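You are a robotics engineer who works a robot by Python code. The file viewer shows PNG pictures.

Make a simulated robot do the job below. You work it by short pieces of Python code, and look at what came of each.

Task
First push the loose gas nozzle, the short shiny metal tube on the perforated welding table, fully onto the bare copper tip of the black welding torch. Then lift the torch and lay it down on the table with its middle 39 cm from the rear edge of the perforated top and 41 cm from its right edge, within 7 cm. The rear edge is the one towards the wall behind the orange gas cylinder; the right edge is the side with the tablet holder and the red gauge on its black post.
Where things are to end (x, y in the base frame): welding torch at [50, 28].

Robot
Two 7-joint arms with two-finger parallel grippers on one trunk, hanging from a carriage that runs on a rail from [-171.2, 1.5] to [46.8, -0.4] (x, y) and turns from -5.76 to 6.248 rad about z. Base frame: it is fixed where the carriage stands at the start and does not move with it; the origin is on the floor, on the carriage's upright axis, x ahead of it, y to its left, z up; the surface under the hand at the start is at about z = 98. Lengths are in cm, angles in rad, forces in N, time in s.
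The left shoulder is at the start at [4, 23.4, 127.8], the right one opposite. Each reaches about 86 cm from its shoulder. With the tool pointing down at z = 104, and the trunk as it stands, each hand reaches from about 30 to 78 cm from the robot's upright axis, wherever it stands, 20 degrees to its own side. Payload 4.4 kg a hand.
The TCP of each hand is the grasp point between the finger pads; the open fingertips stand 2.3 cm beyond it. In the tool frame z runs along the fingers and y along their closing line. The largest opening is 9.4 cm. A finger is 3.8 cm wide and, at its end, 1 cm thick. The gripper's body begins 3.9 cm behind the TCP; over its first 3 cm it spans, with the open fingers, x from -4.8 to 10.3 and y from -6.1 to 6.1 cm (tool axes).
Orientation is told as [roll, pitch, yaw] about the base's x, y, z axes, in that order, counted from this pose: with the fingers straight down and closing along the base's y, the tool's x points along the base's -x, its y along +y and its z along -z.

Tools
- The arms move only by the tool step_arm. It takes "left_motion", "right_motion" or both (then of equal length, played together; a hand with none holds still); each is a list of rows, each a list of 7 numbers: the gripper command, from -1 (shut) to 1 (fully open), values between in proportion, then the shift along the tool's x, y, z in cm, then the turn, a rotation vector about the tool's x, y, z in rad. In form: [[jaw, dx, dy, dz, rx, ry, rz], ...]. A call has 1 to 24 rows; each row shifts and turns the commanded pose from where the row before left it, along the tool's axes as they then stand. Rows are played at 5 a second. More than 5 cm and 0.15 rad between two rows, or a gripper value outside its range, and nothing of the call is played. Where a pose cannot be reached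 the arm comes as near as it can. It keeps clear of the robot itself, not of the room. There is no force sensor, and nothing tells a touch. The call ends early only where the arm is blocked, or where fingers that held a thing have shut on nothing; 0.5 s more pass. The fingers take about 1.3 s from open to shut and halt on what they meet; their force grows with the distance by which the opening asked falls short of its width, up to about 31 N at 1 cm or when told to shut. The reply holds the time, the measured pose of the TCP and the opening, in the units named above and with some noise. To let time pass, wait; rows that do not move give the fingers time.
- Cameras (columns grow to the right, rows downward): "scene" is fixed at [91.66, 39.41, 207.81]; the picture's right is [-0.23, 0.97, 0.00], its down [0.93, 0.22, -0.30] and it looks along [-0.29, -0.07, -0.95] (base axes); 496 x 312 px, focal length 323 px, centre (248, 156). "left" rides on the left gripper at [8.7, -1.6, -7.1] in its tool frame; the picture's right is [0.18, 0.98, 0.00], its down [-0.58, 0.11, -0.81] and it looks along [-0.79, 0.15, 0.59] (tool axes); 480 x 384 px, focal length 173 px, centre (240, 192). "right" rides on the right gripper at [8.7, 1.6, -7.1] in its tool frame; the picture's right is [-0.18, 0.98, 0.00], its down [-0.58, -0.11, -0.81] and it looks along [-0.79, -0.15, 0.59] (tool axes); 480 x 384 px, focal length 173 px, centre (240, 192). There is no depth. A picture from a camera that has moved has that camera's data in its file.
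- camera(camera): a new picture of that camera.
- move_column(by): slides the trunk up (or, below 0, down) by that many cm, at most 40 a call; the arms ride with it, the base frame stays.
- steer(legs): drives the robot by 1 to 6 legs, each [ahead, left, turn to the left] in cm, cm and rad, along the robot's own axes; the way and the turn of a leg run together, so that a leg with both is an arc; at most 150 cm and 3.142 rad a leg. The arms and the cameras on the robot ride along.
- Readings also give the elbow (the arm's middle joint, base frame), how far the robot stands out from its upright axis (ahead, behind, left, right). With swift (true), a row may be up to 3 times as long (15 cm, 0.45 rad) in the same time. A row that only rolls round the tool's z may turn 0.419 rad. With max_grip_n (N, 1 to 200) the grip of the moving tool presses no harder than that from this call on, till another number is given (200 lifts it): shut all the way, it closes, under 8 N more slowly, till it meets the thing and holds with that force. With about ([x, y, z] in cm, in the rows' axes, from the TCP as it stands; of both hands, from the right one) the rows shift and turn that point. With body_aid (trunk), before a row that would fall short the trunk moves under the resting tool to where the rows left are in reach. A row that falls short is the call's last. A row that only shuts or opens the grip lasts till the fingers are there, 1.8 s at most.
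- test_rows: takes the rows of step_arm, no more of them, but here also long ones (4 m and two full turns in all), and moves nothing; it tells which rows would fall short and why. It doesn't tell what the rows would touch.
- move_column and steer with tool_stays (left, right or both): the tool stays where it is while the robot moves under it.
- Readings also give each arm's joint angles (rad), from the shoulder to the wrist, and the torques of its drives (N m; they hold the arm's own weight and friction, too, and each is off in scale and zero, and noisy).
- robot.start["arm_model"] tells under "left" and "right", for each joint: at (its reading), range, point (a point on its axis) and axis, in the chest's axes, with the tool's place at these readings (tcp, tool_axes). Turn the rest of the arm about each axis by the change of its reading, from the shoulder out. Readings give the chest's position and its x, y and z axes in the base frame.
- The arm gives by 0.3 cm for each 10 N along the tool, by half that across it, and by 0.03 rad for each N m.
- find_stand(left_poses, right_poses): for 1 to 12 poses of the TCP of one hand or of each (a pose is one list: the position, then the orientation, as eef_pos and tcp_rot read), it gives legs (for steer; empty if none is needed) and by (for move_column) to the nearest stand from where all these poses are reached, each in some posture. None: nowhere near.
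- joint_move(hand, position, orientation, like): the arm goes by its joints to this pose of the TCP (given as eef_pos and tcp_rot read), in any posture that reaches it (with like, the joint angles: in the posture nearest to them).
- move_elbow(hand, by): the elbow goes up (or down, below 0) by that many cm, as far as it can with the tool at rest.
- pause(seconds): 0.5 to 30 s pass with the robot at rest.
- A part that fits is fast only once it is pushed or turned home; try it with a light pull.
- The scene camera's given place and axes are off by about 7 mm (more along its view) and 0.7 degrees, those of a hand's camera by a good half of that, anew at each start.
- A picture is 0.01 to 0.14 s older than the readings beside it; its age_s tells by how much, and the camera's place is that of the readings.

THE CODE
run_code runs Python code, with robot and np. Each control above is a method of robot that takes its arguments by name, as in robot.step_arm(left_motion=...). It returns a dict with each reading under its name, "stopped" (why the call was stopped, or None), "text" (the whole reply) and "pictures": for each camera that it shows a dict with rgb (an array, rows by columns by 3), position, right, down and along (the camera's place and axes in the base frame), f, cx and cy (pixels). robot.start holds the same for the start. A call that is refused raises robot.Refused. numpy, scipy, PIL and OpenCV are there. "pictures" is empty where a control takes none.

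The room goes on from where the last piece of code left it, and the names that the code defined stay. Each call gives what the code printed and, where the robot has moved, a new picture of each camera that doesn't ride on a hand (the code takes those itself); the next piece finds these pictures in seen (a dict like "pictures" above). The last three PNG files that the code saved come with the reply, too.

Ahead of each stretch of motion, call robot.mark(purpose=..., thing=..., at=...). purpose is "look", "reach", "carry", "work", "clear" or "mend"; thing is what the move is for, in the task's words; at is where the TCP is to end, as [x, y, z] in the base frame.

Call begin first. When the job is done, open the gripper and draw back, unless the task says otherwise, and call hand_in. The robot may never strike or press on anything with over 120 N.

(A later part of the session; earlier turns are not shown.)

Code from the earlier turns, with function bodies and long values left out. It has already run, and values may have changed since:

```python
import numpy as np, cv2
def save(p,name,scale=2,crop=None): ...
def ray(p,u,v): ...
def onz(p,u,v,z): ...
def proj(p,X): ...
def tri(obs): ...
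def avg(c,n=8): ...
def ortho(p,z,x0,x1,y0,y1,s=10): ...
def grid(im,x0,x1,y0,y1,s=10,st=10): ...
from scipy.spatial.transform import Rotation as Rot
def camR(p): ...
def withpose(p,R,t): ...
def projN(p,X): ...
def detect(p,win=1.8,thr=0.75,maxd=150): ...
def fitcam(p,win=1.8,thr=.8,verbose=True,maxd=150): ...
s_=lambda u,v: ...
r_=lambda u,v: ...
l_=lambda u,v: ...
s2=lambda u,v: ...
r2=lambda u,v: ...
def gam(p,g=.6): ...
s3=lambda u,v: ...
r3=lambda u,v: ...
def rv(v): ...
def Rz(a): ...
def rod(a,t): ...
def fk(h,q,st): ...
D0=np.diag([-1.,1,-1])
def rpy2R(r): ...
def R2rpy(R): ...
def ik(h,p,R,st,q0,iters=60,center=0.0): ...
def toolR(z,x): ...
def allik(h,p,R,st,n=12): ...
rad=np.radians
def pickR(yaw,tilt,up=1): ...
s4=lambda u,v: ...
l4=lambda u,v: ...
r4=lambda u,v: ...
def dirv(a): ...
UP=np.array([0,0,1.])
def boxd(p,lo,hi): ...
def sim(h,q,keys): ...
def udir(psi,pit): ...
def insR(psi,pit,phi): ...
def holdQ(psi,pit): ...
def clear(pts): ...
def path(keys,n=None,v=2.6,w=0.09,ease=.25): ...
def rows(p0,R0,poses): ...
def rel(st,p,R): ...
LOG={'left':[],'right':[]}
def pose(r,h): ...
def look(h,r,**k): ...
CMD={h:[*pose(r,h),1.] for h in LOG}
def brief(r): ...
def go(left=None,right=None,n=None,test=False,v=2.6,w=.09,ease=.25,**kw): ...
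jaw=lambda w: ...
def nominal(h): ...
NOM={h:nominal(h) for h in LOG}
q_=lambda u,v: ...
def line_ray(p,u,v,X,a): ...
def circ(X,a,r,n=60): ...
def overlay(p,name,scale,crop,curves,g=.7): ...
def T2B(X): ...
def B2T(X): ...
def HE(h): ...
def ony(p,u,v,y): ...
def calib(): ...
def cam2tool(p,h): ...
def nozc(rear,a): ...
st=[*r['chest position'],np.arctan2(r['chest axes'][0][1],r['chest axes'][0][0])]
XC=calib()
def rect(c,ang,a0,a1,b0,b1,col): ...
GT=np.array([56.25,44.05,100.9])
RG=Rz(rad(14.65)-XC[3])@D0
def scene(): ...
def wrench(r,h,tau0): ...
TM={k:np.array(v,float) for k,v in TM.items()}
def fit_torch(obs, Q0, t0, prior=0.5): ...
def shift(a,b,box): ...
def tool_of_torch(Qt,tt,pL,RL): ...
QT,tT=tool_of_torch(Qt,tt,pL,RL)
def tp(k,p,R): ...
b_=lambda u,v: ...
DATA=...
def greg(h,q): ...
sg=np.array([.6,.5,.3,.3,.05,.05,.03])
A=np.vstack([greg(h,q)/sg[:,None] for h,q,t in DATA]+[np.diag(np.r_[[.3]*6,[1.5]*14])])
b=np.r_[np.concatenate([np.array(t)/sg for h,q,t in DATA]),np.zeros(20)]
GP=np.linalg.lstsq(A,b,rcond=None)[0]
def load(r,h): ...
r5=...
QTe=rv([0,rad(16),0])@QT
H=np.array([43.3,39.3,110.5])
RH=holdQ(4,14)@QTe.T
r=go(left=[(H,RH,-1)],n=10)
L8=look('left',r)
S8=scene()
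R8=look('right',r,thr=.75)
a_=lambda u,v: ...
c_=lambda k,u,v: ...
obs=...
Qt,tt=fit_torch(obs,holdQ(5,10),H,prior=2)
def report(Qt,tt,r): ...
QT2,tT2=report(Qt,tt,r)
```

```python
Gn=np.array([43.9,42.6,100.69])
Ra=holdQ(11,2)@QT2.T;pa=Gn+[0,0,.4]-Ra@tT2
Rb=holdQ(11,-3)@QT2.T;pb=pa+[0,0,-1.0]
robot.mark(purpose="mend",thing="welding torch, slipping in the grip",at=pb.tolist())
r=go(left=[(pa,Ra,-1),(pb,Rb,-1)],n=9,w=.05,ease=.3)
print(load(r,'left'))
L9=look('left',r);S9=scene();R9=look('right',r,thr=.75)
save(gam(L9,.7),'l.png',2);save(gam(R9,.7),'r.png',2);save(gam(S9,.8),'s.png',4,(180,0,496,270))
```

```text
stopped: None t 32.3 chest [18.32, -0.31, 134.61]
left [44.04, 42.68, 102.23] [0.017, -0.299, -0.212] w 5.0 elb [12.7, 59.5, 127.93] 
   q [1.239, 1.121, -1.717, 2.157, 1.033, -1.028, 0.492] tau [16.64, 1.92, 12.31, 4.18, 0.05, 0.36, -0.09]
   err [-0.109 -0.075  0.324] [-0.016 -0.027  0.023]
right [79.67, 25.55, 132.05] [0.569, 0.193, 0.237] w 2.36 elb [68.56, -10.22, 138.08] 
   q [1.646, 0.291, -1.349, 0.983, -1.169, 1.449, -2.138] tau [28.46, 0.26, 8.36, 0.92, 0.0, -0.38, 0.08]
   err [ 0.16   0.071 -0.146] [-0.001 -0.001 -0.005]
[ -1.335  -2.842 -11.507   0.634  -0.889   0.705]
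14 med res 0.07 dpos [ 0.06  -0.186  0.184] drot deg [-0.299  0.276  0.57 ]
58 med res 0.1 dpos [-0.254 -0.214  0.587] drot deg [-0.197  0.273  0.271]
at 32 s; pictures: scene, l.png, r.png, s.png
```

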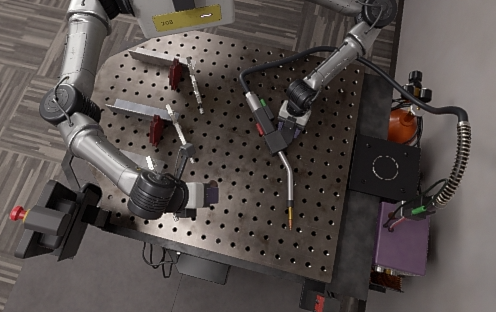

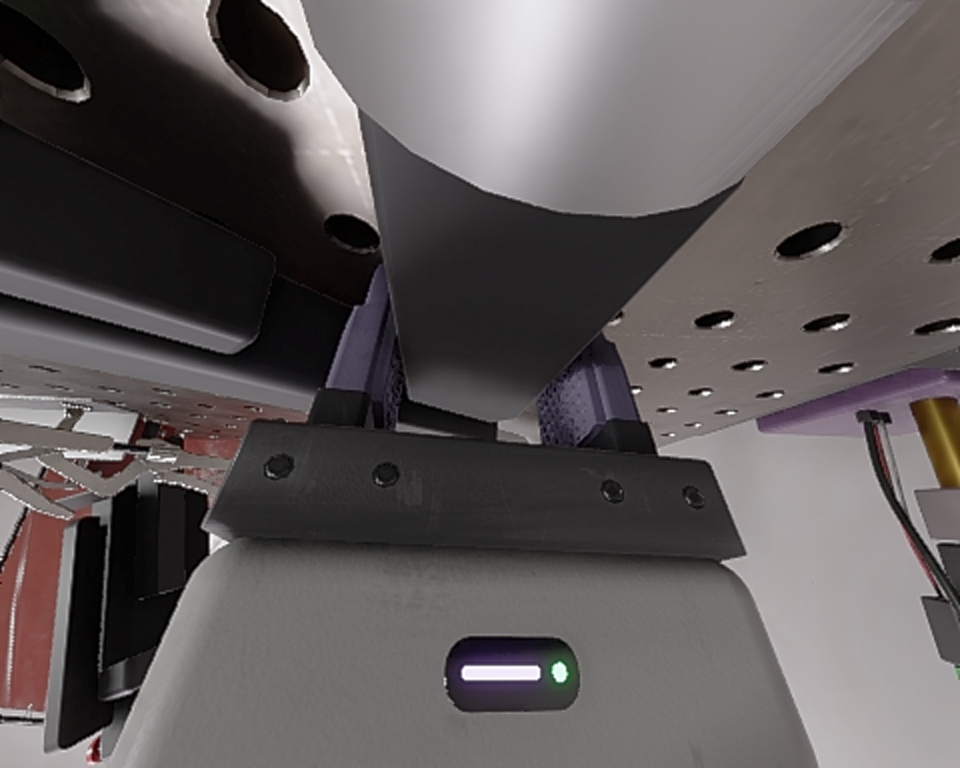

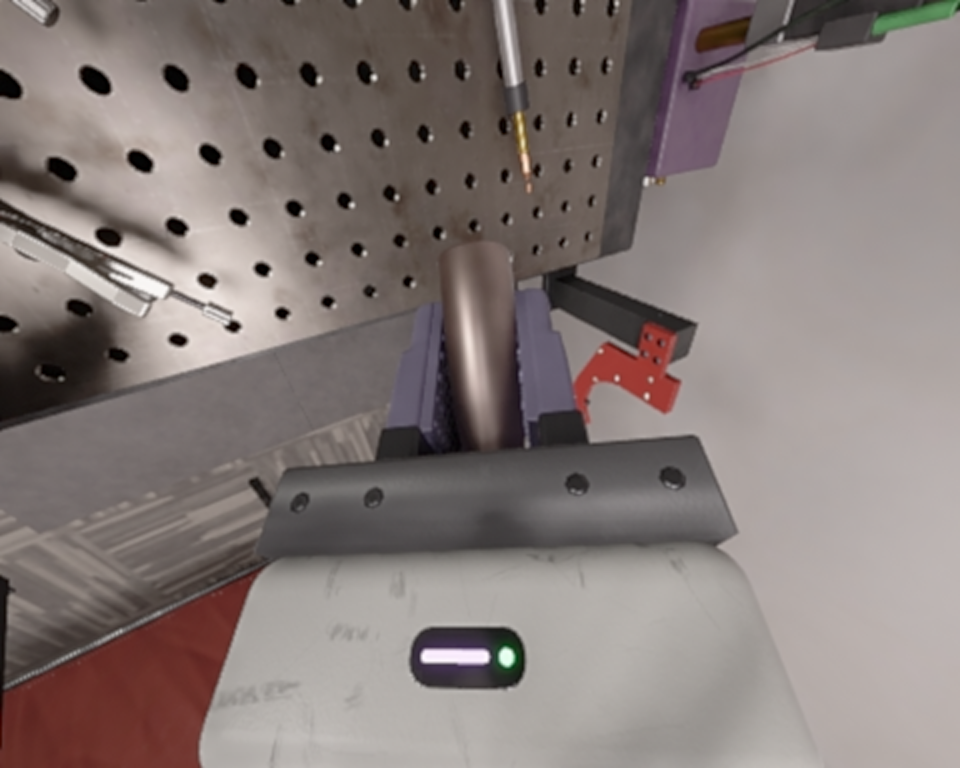

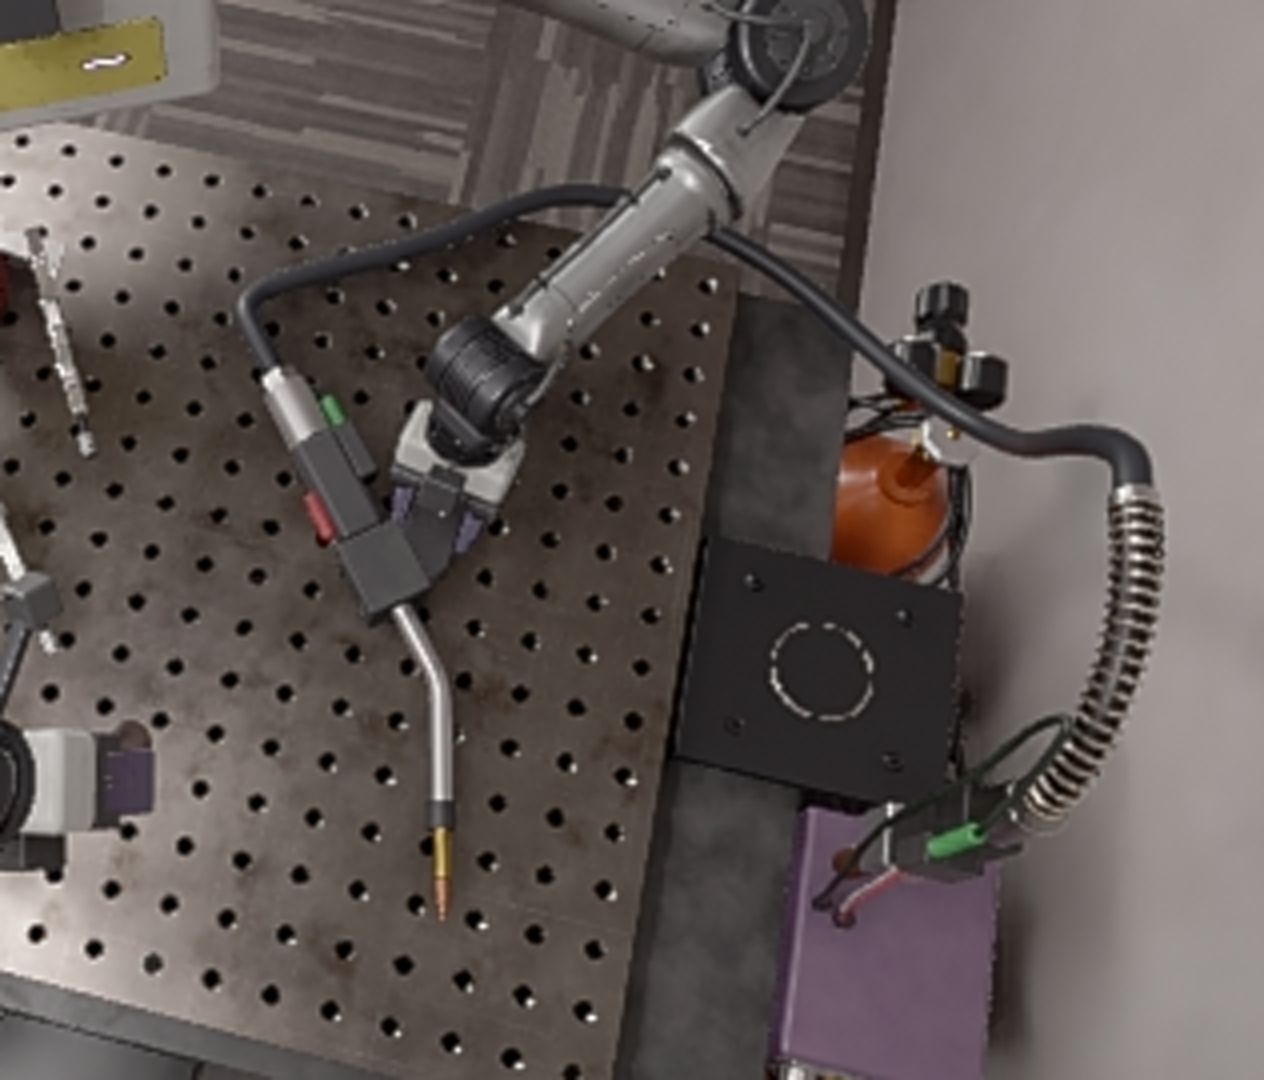

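```python
a_=lambda u,v:(S9,180+u/4,v/4)
c_=lambda k,u,v:(k,*a_(u,v),.5)
print(tri([a_(441,827),(R9,518/2,110/2)]),tri([a_(442,920),(R9,530/2,195/2)]))
obs=[c_('A',390,518),c_('B',432,582),c_('C',371,615),c_('D',331,550),c_('tip',442,920),c_('brass0',441,827),c_('nut',271,370),
 ('brass0',R9,518/2,110/2,.5),('tip',R9,530/2,195/2,.5),('sp1',L9,232/2,354/2,2),('sp2',L9,276/2,257/2,2)]
Qt,tt=fit_torch(obs,holdQ(12,0),Gn,prior=2)
QT3,tT3=report(Qt,tt,r);print(tt,Qt@UP)
```

```text
(array([ 71.66,  48.51, 100.46]), [array([-0. ,  0.1]), array([ 0. , -0.2])]) (array([ 79.64,  49.8 , 101.44]), [array([-1. ,  1.3]), array([ 1. , -2.2])])
res [ 2.5 -0.2 -0.7  1.   0.5 -2.2  3.  -3.3 -0.6  6.3 -1.2  0.1 -0.4  3.4
 -0.6  0.3  0.6 -1.9 -0.9 -2.4 -1.9  1.8 -0.  -0.2  0.1]
{'A': array([ 46.574,  38.818, 103.348]), 'B': array([ 51.803,  43.131, 103.141]), 'C': array([ 55.451,  38.762, 103.286]), 'D': array([ 50.2  ,  34.444, 103.393]), 'tip': array([ 80.049,  50.249, 100.52 ]), 'brass0': array([ 71.722,  48.327, 100.583]), 'nut': array([ 34.608,  24.537, 101.087]), 'body': array([ 41.217,  28.717, 102.93 ]), 'h1': array([ 36.328,  45.329, 102.343]), 'sp1': array([ 43.528,  34.475, 102.099]), 'sp2': array([ 40.843,  37.159, 101.083])}
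psi,pitch 12.998083988391825 -0.42489478562514216
stub end [ 28.447  19.438 101.284]
rot in tool [ 3.77  21.19  -1.815] [-0.062 -0.254 -0.1  ] [ 0.551 -0.388  1.348]
[ 43.813  42.203 100.983] [-0.002  0.041  0.999]
at 32 s; pictures: none, as the robot has not moved
```

```python
G2=T2B([*tt[:2],100.9]);RG2=Rz(rad(13-36+0.2))@RG
robot.mark(purpose="mend",thing="welding torch, new grip on its handle",at=G2.tolist())
p0,R0=CMD['left'][:2]
ps=[(p0,R0,jaw(6.8))]*3+path([(p0,R0,jaw(6.8)),(G2+[0,0,1.0]-0.3*dirv(-8),RG2,jaw(6.8))],6)
r=robot.step_arm(left_motion=rows(p0,R0,ps[2:]));CMD['left']=list(ps[-1]);brief(r);print(load(r,'left'))
L10=look('left',r);S10=scene();R10=look('right',r,thr=.75)
save(gam(L10,.7),'l.png',2);save(gam(S10,.8),'s.png',6,(220,60,340,240))
save(gam(R10,.7),'r.png',8,(225,0,295,110))
```

```text
stopped: None t 34.8 chest [18.3, -0.24, 134.51]
left [43.56, 42.23, 101.78] [-0.005, -0.006, -0.149] w 6.79 elb [17.19, 59.38, 127.52] 
   q [1.288, 1.011, -1.731, 2.077, 1.234, -1.295, 0.513] tau [13.79, 0.57, 9.17, 2.84, -0.04, 0.05, 0.4]
   err [ 0.018 -0.162  0.09 ] [-0.006 -0.005  0.002]
right [79.55, 25.56, 132.2] [0.569, 0.193, 0.239] w 2.36 elb [68.56, -10.22, 138.08] 
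   q [1.646, 0.291, -1.349, 0.984, -1.169, 1.449, -2.138] tau [28.07, 0.16, 8.51, 0.98, 0.0, -0.4, 0.11]
   err [0.04  0.081 0.004] [-0.001 -0.001 -0.003]
[-0.885  0.438  0.812 -0.097 -0.058 -0.041]
23 med res 0.13 dpos [ 0.056 -0.039  0.153] drot deg [-0.377  0.081  0.544]
57 med res 0.1 dpos [-0.283 -0.309  0.53 ] drot deg [-0.108  0.289  0.275]
at 35 s; pictures: scene, l.png, s.png, r.png
```

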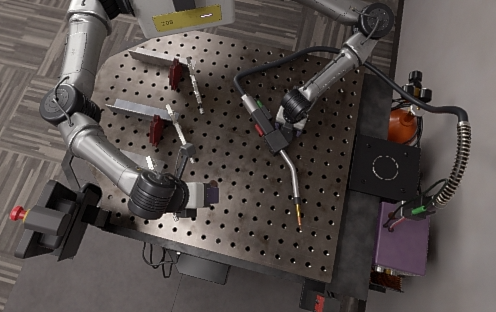

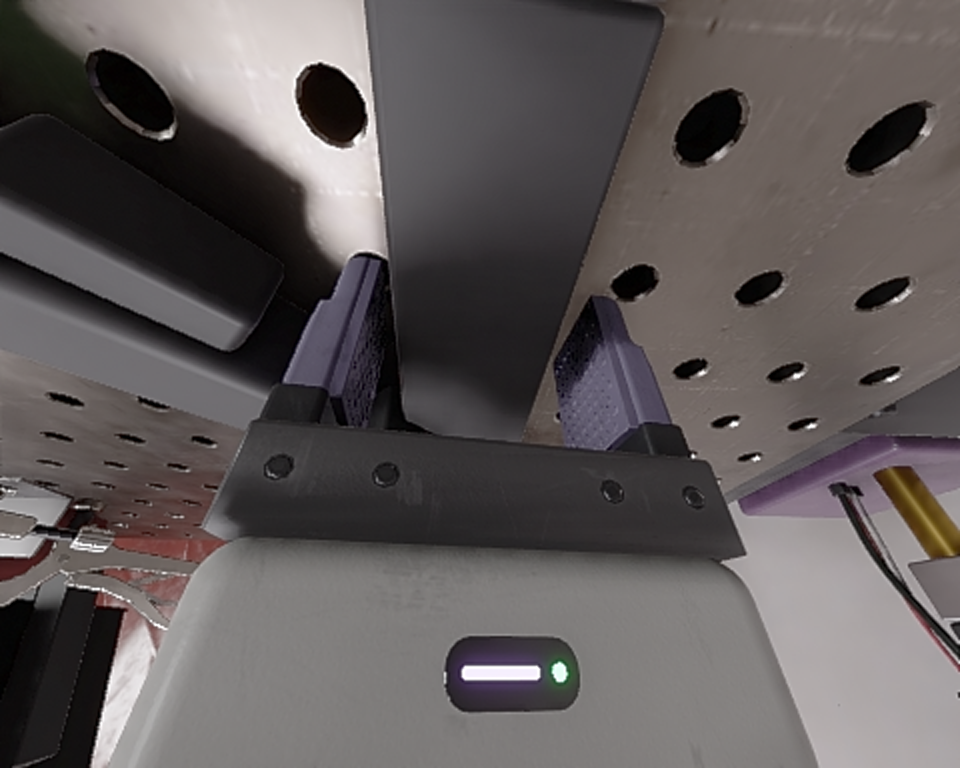

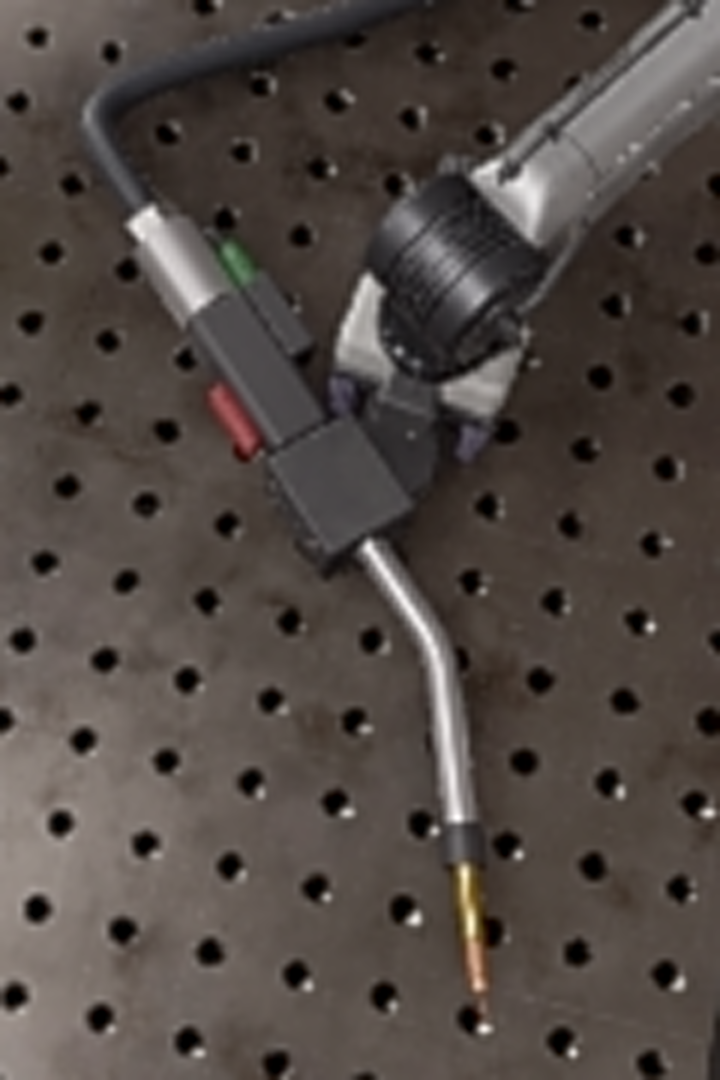

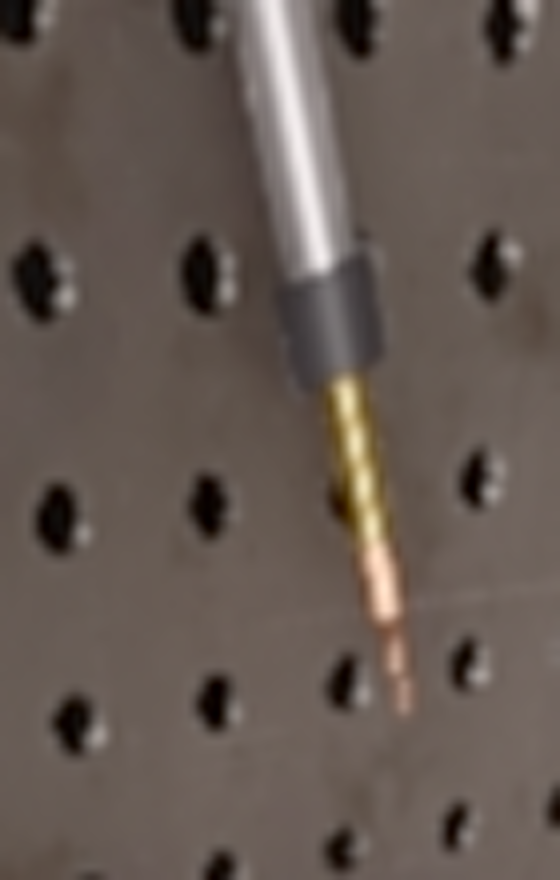

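```python
a_=lambda u,v:(S10,220+u/6,60+v/6);b_=lambda u,v:(R10,225+u/8,v/8)
c_=lambda k,u,v:(k,*a_(u,v),.4)
print(tri([a_(467,863),b_(344,373)]),tri([a_(475,938),b_(376,543)]))
obs=[c_('A',352,415),c_('B',415,505),c_('C',330,556),c_('D',268,459),c_('brass0',467,863),c_('nut',142,212),c_('body',186,323),
 ('brass0',*b_(344,373),.5),('tip',*b_(407,717),.5),('sp1',L10,229/2,351/2,2),('sp2',L10,284/2,268/2,2),('h1',L10,663/2,12/2,2)]
Qt,tt=fit_torch(obs,holdQ(19,0),Gn,prior=2)
QT3,tT3=report(Qt,tt,r);print(tt,Qt@UP)
hl=[onz(L10,u/2,v/2,102.45) for u,v in [(367,20),(404,415)]];hr=[onz(L10,u/2,v/2,102.45) for u,v in [(660,40),(524,437)]]
for e in (hl,hr): d=e[1]-e[0];print(e,np.degrees(np.arctan2(d[1],d[0])))
def clear(pts):
    seg=np.r_[np.linspace(pts[1],pts[3],12),np.linspace(pts[3],pts[5],12)]
    d=[round(min(boxd(p,*b) for p in seg),1) for b in [([84.7,-16,98],[104,-4.4,140]),([91,-14,98],[99,-2,137]),([95,59,95],[112,65,119]),([25,-25,98],[86,14,110])]]
    return [min(d[:2])]+d[2:]
st=[*r['chest position'],np.arctan2(r['chest axes'][0][1],r['chest axes'][0][0])]
def ride(p,R,s0,s1):
    Q=Rz(s1[3]-s0[3]);return Q@(p-s0[:3])+s1[:3],Q@R
for sA,sB,sC in [([14,-.2,134.6,rad(58)],[14,-.2,134.6,rad(75)],[36,-.3,134.6,rad(82)])]:
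    pr=pose(r,'right');u=udir(14,6);tipH=np.array([43.7,41.5,102])+37*u;RI=insR(14,6,30)
    sim('right',r['right_joint angles'],[('s',*pr,st),('A',*pr,sA),('B',*ride(*pr,sA,sB),sB),('C',*ride(*pr,sA,sC),sC),('preins',tipH+5.5*u,RI,sC),('ins',tipH-5*u,RI,sC),('out',tipH-4*u-9*RI[:,2],RI,sC)])
    pl=pose(r,'left')
    sim('left',r['left_joint angles'],[('s',*pl,st),('A',*pl,sA),('B',*pl,sB),('C',*pl,sC),('goal',[42,31,101],pl[1],sC)])
    print(ride(*pr,sA,sC)[0])
```

```text
(array([ 70.28,  50.69, 101.01]), [array([-0.1,  0.3]), array([ 0.2, -0.6])]) (array([ 74.18,  51.93, 101.02]), [array([-0.1,  0.2]), array([ 0.1, -0.4])])
res [-0.7 -1.2 -0.5  0.2  0.3 -0.8 -0.   0.2 -1.2  1.7  0.3  4.5  2.9 -4.3
 -0.4  0.6  0.3 -2.9  0.6  1.3 -0.9 -0.9 -0.3  0.7 -0.3 -0.4  0.2]
{'A': array([ 46.302,  38.645, 103.246]), 'B': array([ 51.094,  43.443, 103.234]), 'C': array([ 55.143,  39.441, 103.226]), 'D': array([ 50.33 ,  34.639, 103.138]), 'tip': array([ 78.531,  53.329, 101.031]), 'brass0': array([ 70.426,  50.618, 100.978]), 'nut': array([ 35.761,  23.385, 100.37 ]), 'body': array([ 41.937,  28.102, 102.407]), 'h1': array([ 35.48 ,  44.18 , 102.447]), 'sp1': array([ 43.687,  34.082, 101.813]), 'sp2': array([ 40.758,  36.535, 100.891])}
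psi,pitch 18.49542049675545 0.35150074902562256
stub end [ 30.116  17.716 100.338]
rot in tool [ 0.574  4.515 -3.529] [-0.062 -0.254 -0.1  ] [ 0.273 -0.275  0.987]
[ 43.231  41.84  101.002] [-0.007  0.001  1.   ]
[array([ 35.717,  40.289, 102.45 ]), array([ 45.985,  39.45 , 102.45 ])] -4.673363384823892
[array([ 35.714,  44.269, 102.45 ]), array([ 47.436,  44.165, 102.45 ])] -0.5049850161485167
right A q [ 1.61  1.16 -1.31  1.47 -1.17  1.43 -1.97] err 0.000 marg 0.56 elb [ 73. -12. 136.] wr [ 84.  18. 146.] clr [ 8.1 50.3 24.5]
right B q [ 1.61  1.16 -1.31  1.47 -1.17  1.43 -1.97] err 0.000 marg 0.58 elb [ 74.   6. 136.] wr [ 76.  37. 146.] clr [ 8.5 39.2 24.6]
right C q [ 1.61  1.16 -1.31  1.47 -1.17  1.43 -1.97] err 0.000 marg 0.58 elb [ 95.  13. 136.] wr [ 93.  45. 146.] clr [13.1 30.3 24.6]
right preins q [ 1.13  0.91 -1.35  0.93 -0.74  1.44 -2.45] err 0.000 marg 0.55 elb [ 91.  20. 125.] wr [ 98.  50. 116.] clr [13.1  8.8 16. ]
right ins q [ 1.07  0.99 -1.37  1.36 -0.78  1.13 -2.26] err 0.000 marg 0.57 elb [ 92.  17. 124.] wr [ 88.  48. 115.] clr [15.5  9.  15.4]
right out q [ 1.15  1.06 -1.34  1.23 -0.74  1.35 -2.31] err 0.000 marg 0.66 elb [ 93.  15. 127.] wr [ 96.  47. 120.] clr [14.4 11.8 15.6]
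left A q [ 1.32  0.19 -1.7   1.44  1.35 -1.36  0.14] err 0.000 marg 0.48 elb [ 12.  48. 125.] wr [ 43.  42. 118.] clr [62.3 54.2 29.4]
left B q [ 1.3  -0.2  -1.71  1.11  1.38 -1.38 -0.11] err 0.000 marg 0.20 elb [ 12.  41. 125.] wr [ 43.  42. 118.] clr [62.3 54.2 29.4]
left C q [ 1.34  0.26 -1.77  1.77  1.3  -1.36 -0.02] err 0.000 marg 0.24 elb [ 12.  43. 125.] wr [ 43.  42. 118.] clr [62.3 54.2 25.3]
left goal q [ 1.28  0.25 -1.84  2.07  1.16 -1.42  0.31] err 0.000 marg 0.44 elb [ 12.  43. 123.] wr [ 42.  31. 117.] clr [55.6 54.5 18.5]
[ 85.405  49.895 132.2  ]
at 35 s; pictures: none, as the robot has not moved
```

```python
def leg(dx,h0,th):
    d=(Rz(-h0)@[dx,-0.0087*dx,0])[:2]
    if abs(th)>1e-6:
        V=np.array([[np.sin(th),-(1-np.cos(th))],[1-np.cos(th),np.sin(th)]])/th;d=np.linalg.solve(V,d)
    return [float(d[0]),float(d[1]),float(th)]
robot.mark(purpose="carry",thing="gas nozzle, to the copper tip of the welding torch",at=[85,50.5,106])
r=robot.steer(legs=[leg(14-st[0],st[3],rad(58)-st[3])],tool_stays='both');brief(r);print(r['robot x, y, heading'],load(r,'left'),load(r,'right'))
```

```text
stopped: None t 40.1 chest [13.96, -0.11, 134.83]
left [43.38, 42.28, 101.9] [-0.003, -0.001, -0.141] w 6.79 elb [11.91, 48.08, 124.99] 
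   q [1.325, 0.183, -1.702, 1.443, 1.351, -1.367, 0.141] tau [21.67, -2.73, 10.05, 1.76, 0.04, 0.01, 0.36]
   err [-0.162 -0.112  0.21 ] [-0.003 -0.001  0.01 ]
right [79.32, 25.73, 132.33] [0.572, 0.194, 0.249] w 2.36 elb [73.49, -11.51, 135.87] 
   q [1.595, 1.159, -1.292, 1.468, -1.178, 1.431, -1.974] tau [17.39, 0.31, 9.4, 0.74, -0.03, -0.53, 0.06]
   err [-0.19   0.251  0.134] [0.002 0.001 0.007]
[13.96, -0.23, 1.011] [-0.513 -1.201 -0.263  0.2   -0.082  0.001] [ 1.914  1.761  2.983 -0.668  0.176  0.293]
at 40 s; pictures: scene
```

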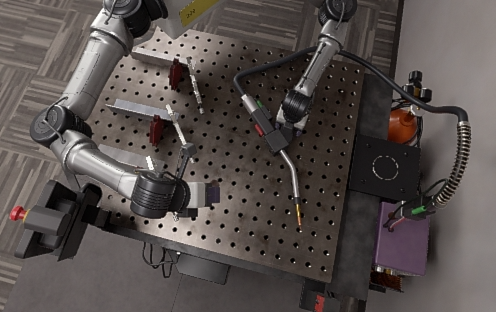

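```python
h0=r['robot x, y, heading'][2]
robot.mark(purpose="carry",thing="gas nozzle, to the copper tip of the welding torch",at=[85,50.5,106])
r=robot.steer(legs=[[0,0,rad(75)-h0],leg(21.5,rad(75),rad(6))],tool_stays='left');brief(r);print(r['robot x, y, heading'],load(r,'left'),load(r,'right'))
L11=look('left',r);S11=scene();R11=look('right',r,thr=.75)
save(gam(L11,.7),'l.png',2);save(gam(R11,.7),'r.png',2);save(gam(S11,.8),'s.png',3)
```

```text
stopped: None t 47.8 chest [35.69, -0.19, 134.84]
left [43.85, 42.38, 101.91] [0.001, -0.006, -0.15] w 6.79 elb [11.88, 43.79, 125.58] 
   q [1.335, 0.267, -1.773, 1.768, 1.29, -1.358, -0.01] tau [19.4, -3.0, 10.26, 2.15, 0.04, -0.01, 0.35]
   err [ 0.308 -0.012  0.22 ] [ 0.    -0.006  0.001]
right [85.94, 48.91, 132.09] [0.574, 0.195, 0.644] w 2.36 elb [94.75, 12.46, 136.08] 
   q [1.593, 1.159, -1.293, 1.468, -1.178, 1.429, -1.976] tau [17.99, -0.24, 9.52, 0.36, -0.04, -0.43, 0.08]
   err [ 6.43  23.431 -0.106] [0.003 0.003 0.401]
[35.68, 0.08, 1.416] [-1.686 -1.593 -0.325  0.264 -0.293  0.012] [-0.036 -0.76   1.207 -0.073 -0.084 -0.014]
24 med res 0.18 dpos [ 0.002 -0.228  0.09 ] drot deg [-0.227  0.115  0.631]
28 med res 0.1 dpos [-0.21  -0.373  0.506] drot deg [-0.241  0.168  0.358]
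at 48 s; pictures: scene, l.png, r.png, s.png
```

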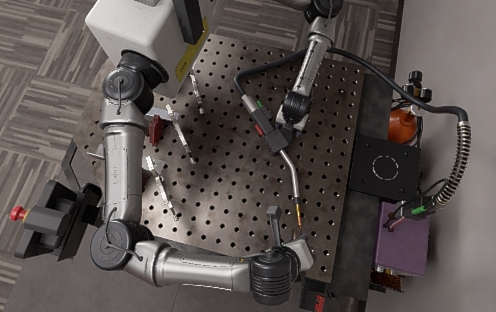

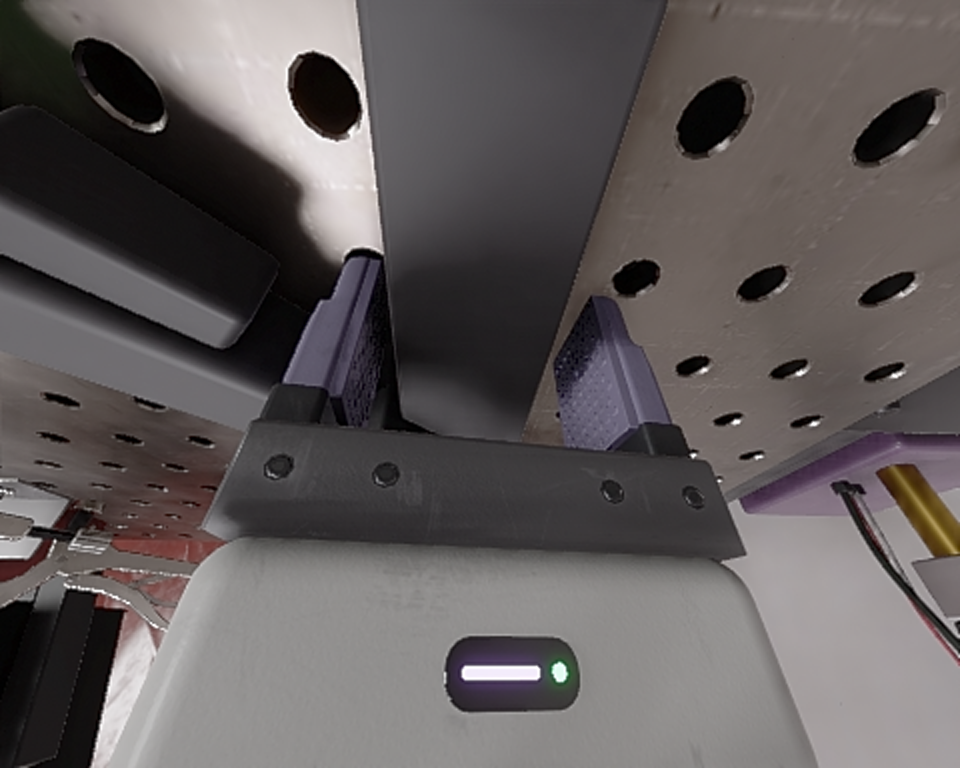

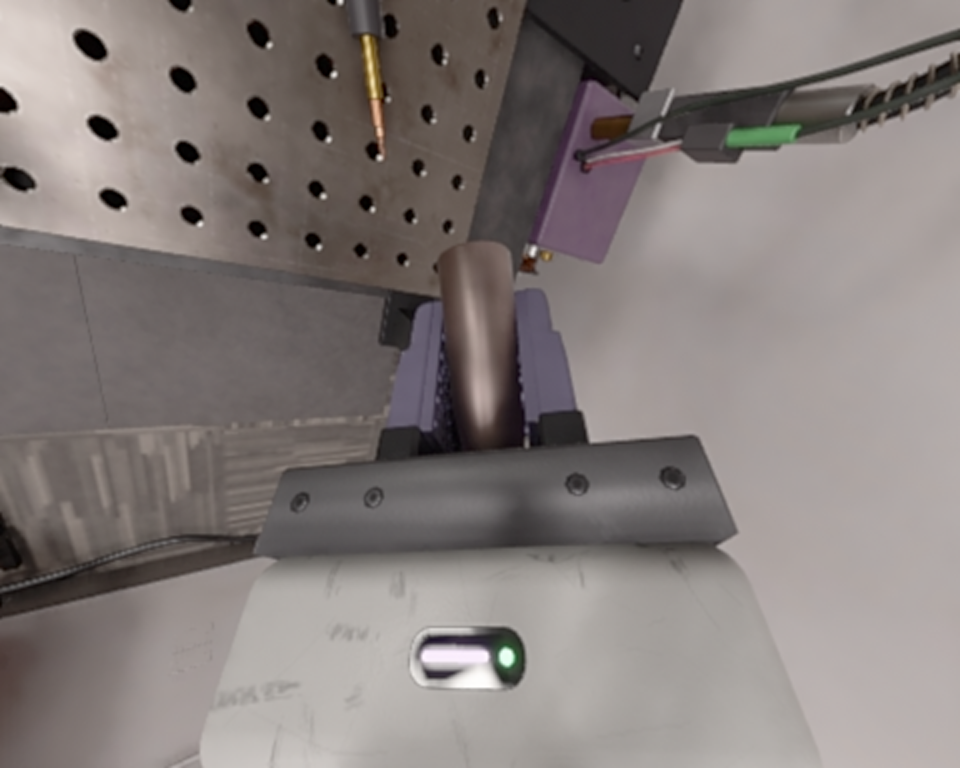

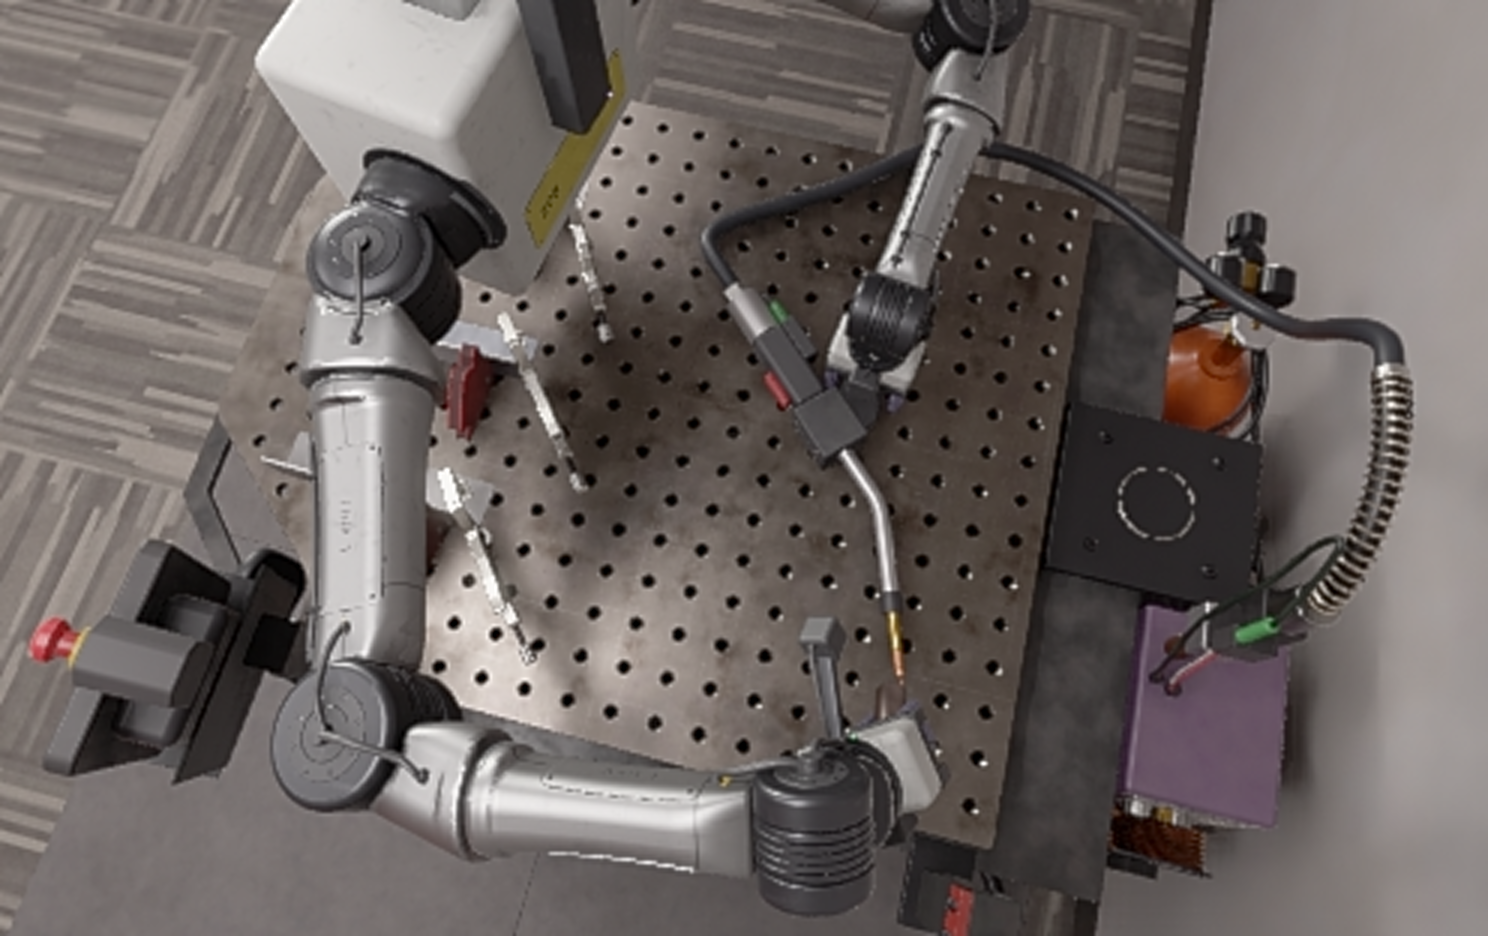

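```python
for e in LOG['right']:
    if e['fit'] is not None and len(e['fit']['holes'][0])<10: e['fit']=None
XCold=XC.copy();HEold=HE('right')
XC=calib()
def tcpT(p,h):
    Rh,th=HE(h);R=camR(p)@Rh.T;return p['position']-R@th,R
pT,RT=tcpT(L11,'left');print(pT,R2rpy(RT),B2T(pose(r,'left')[0]))
st=[*r['chest position'],np.arctan2(r['chest axes'][0][1],r['chest axes'][0][0])]
for h in CMD: CMD[h][0],CMD[h][1]=pose(r,h)
G2=CMD['left'][0]+np.array([43.35,41.92,100.8])-pT;RG2=Rz(rad(-2.6)-XC[3])@D0
robot.mark(purpose="mend",thing="welding torch, new grip on its handle",at=G2.tolist())
p0,R0,j0=CMD['left']
ps=path([(p0,R0,j0),(G2,RG2,jaw(6))],4)+[(G2,RG2,-1)]
r=robot.step_arm(left_motion=rows(p0,R0,ps));CMD['left']=[G2,RG2,-1];brief(r);print(load(r,'left'))
L12=look('left',r);print(tcpT(L12,'left')[0]);save(gam(L12,.7),'l.png',2)
```

```text
base->table [0.299 0.067 0.233 0.01 ] [0.051 0.036 0.061 0.001]
L [ 0.005 -0.    -0.     0.037 -0.007  0.101]
R [ 0.001  0.002  0.006  0.791 -0.068 -0.191]
[[-0.4 -0.5  0.2 -0.6  0.8  0.5]
 [ 0.   0.1 -1.   0.1  0.2  1.1]
 [-0.6  0.6  0.8 -1.  -0.7 -1. ]
 [-0.8 -0.2 -1.4 -0.3  0.6  0.4]
 [-0.3 -0.1 -0.   0.3 -0.1 -0. ]
 [ 0.8  0.5  0.3  0.7  1.6  0.6]
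 [ 0.7 -1.7  1.4  0.5  0.4  1.7]
 [-1.3  0.6 -0.2  0.8 -1.8 -1.1]
 [ 0.2 -0.8 -0.7 -0.8 -0.6 -0.9]
 [ 1.   0.7  1.2  0.6 -1.2 -0.5]
 [ 1.3 -0.6  2.6 -1.2  0.9 -0.3]
 [ 2.1  1.3  0.7 -1.4  1.5 -0.8]
 [ 0.3  2.3  0.7 -0.8 -0.9 -0.5]
 [-0.2 -1.1 -0.7  1.2 -0.7 -0.4]
 [-1.  -0.8 -1.   0.8 -1.2 -0.4]
 [-0.1  0.3 -1.4  0.9 -0.8 -0.3]
 [-0.9 -0.2 -0.1  0.1 -0.2  0.5]
 [-0.9 -0.6 -1.4 -0.2  1.   0.1]]
[ 43.923  42.225 102.027] [-0.    -0.004 -0.139] [ 44.022  42.28  102.143]
stopped: None t 50.4 chest [35.69, -0.2, 134.84]
left [43.08, 41.94, 100.61] [-0.001, 0.001, -0.054] w 4.86 elb [11.47, 43.54, 124.53] 
   q [1.309, 0.276, -1.777, 1.77, 1.265, -1.356, 0.086] tau [19.17, -2.58, 10.05, 2.49, 0.01, 0.0, 0.37]
   err [-0.197 -0.135 -0.073] [-0.001  0.001  0.002]
right [85.94, 48.9, 132.08] [0.574, 0.195, 0.644] w 2.36 elb [94.75, 12.46, 136.08] 
   q [1.593, 1.159, -1.293, 1.468, -1.178, 1.429, -1.976] tau [17.95, -0.17, 9.5, 0.45, -0.04, -0.47, 0.09]
   err [ 0.   -0.01 -0.01] [0. 0. 0.]
[-0.067 -1.138 -0.394  0.157 -0.012 -0.01 ]
22 med res 0.13 dpos [ 0.145 -0.275  0.162] drot deg [-0.392  0.13   0.542]
[ 43.381  41.965 100.831]
at 50 s; pictures: scene, l.png
```

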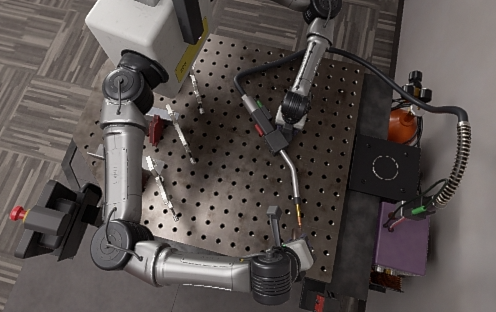

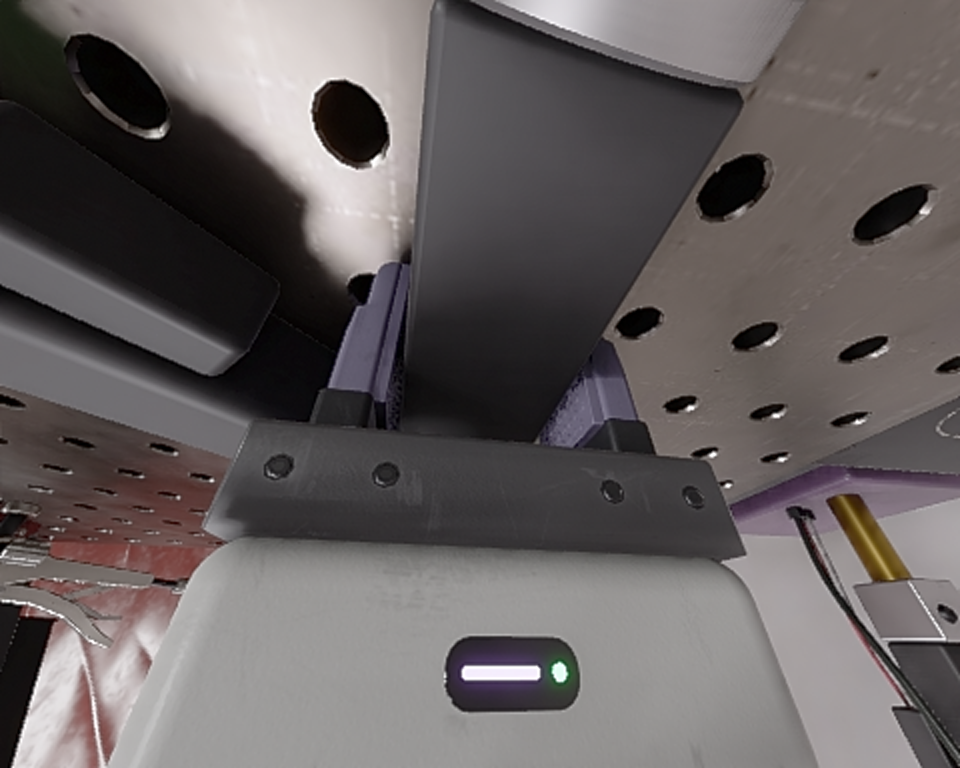

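```python
Qh=rv(dirv(13-90)*rad(5.5))@Rz(rad(-5.5))
H=G2+[0.3,-1.4,1.1];RH=Qh@RG2
u=udir(12.5,5.5);tipH=H+37.1*u;RI=insR(12.5,5.5,35)
pre=tipH+6.3*u+[0,0,7];print(tipH,pre)
sim('right',r['right_joint angles'],[('s',*pose(r,'right'),st),('pre',pre,RI,st),('preins',tipH+5.5*u,RI,st),('ins',tipH-5*u,RI,st)])
robot.mark(purpose="carry",thing="gas nozzle, to the copper tip of the welding torch",at=(tipH+5*u).tolist())
r=go(left=[(H,RH,-1)],right=[(pre,RI,-1)],n=12)
print(load(r,'left'),load(r,'right'))
L13=look('left',r);S13=scene();R13=look('right',r,thr=.75)
print(shift(L12,L13,(367,47)),shift(L12,L13,(107,185)))
save(gam(R13,.7),'r.png',3,(0,0,480,250));save(gam(S13,.8),'s.png',5,(200,60,360,290))
```

```text
[ 79.631  48.668 105.339] [ 85.753  50.025 112.943]
right pre q [ 1.18  1.02 -1.3   1.09 -0.72  1.42 -2.4 ] err 0.000 marg 0.59 elb [ 93.  16. 127.] wr [ 99.  48. 122.] clr [12.2 11.8 18.2]
right preins q [ 1.07  0.96 -1.31  1.   -0.71  1.37 -2.52] err 0.000 marg 0.48 elb [ 91.  17. 124.] wr [ 98.  47. 115.] clr [15.  11.5 15.3]
right ins q [ 1.01  1.02 -1.34  1.41 -0.76  1.06 -2.35] err 0.000 marg 0.49 elb [ 92.  14. 124.] wr [ 88.  45. 114.] clr [14.2 11.8 14.4]
stopped: None t 53.2 chest [35.57, -0.41, 134.72]
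left [43.49, 40.4, 101.61] [0.051, -0.074, -0.131] w 4.86 elb [10.46, 43.58, 124.81] 
   q [1.312, 0.304, -1.772, 1.868, 1.189, -1.316, 0.091] tau [24.28, -3.7, 15.59, 4.32, -0.14, 0.53, -0.24]
   err [-0.087 -0.275 -0.173] [0.017 0.013 0.024]
right [85.78, 49.98, 112.88] [0.805, 0.66, 0.854] w 2.36 elb [92.22, 16.21, 127.11] 
   q [1.176, 1.011, -1.286, 1.073, -0.724, 1.431, -2.403] tau [20.18, 6.96, 8.83, 1.59, 0.3, 0.23, 0.08]
   err [ 0.027 -0.045 -0.063] [-0.001 -0.001  0.001]
[ -0.368  -2.88  -15.857   0.655   0.165   0.662] [ 0.665  2.661 -0.201 -0.154  0.139  0.239]
18 med res 0.19 dpos [ 0.216 -0.227  0.053] drot deg [-0.498 -0.084  0.357]
33 med res 0.14 dpos [-0.066 -0.391  0.824] drot deg [-0.223  0.22   0.482]
[39.828  3.098] [1.034 3.637]
at 53 s; pictures: scene, r.png, s.png
```

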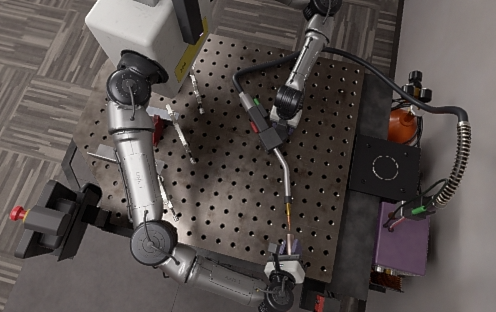

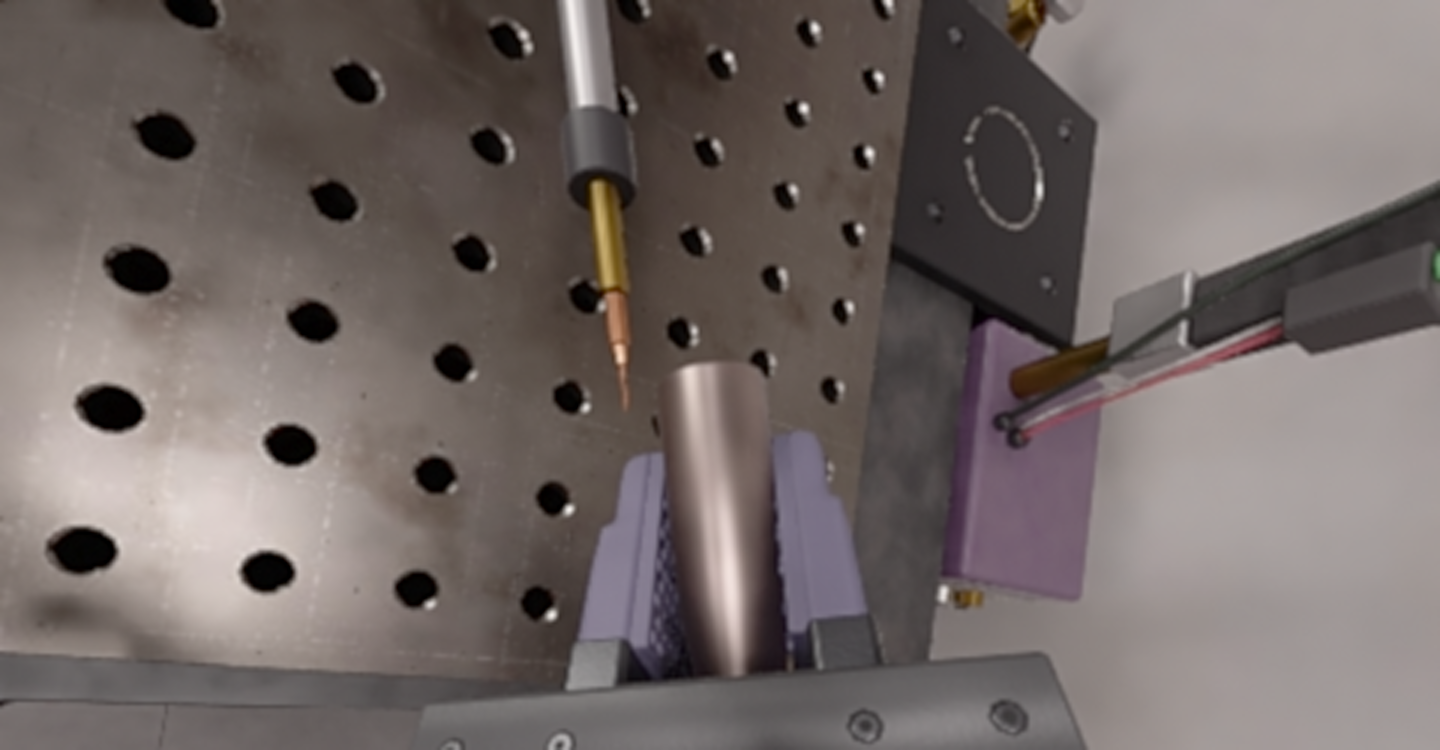

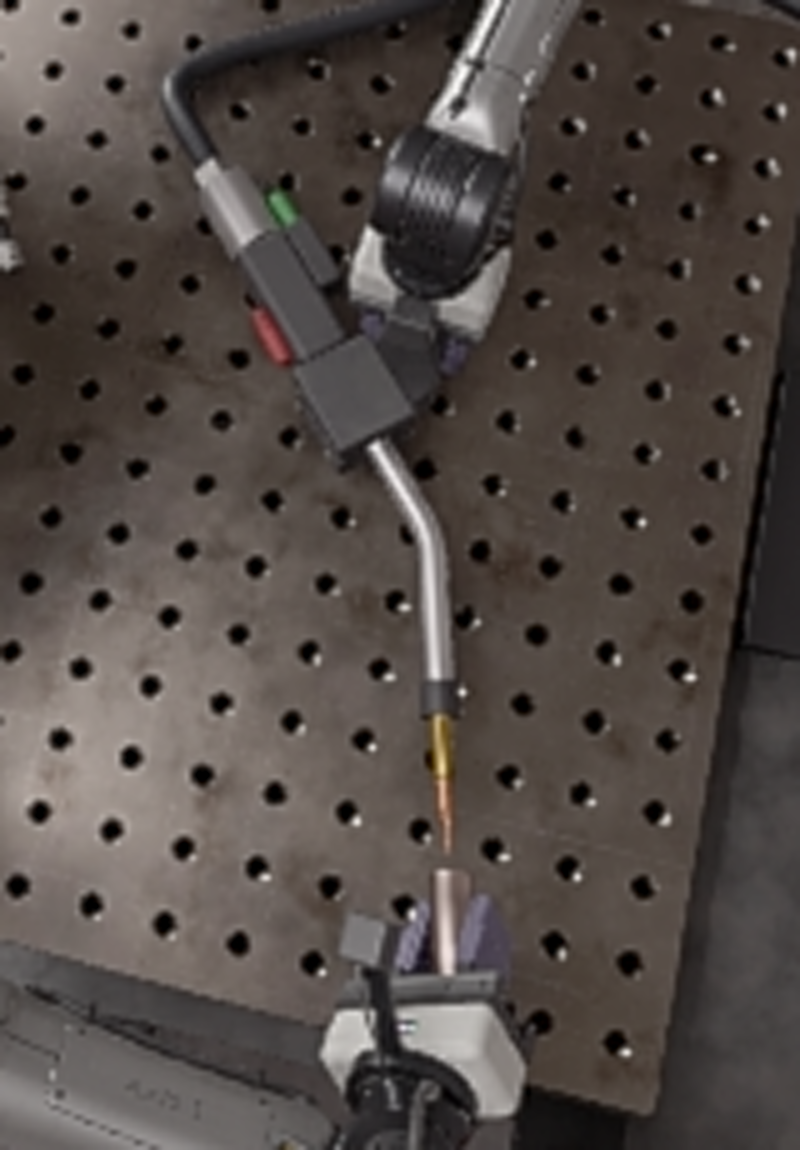

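```python
save(gam(R13,.7),'r.png',8,(170,0,275,160));save(gam(S13,.8),'s.png',14,(268,165,308,260));save(gam(L13,.7),'l.png',2)
```

```text
at 53 s; pictures: r.png, s.png, l.png
```

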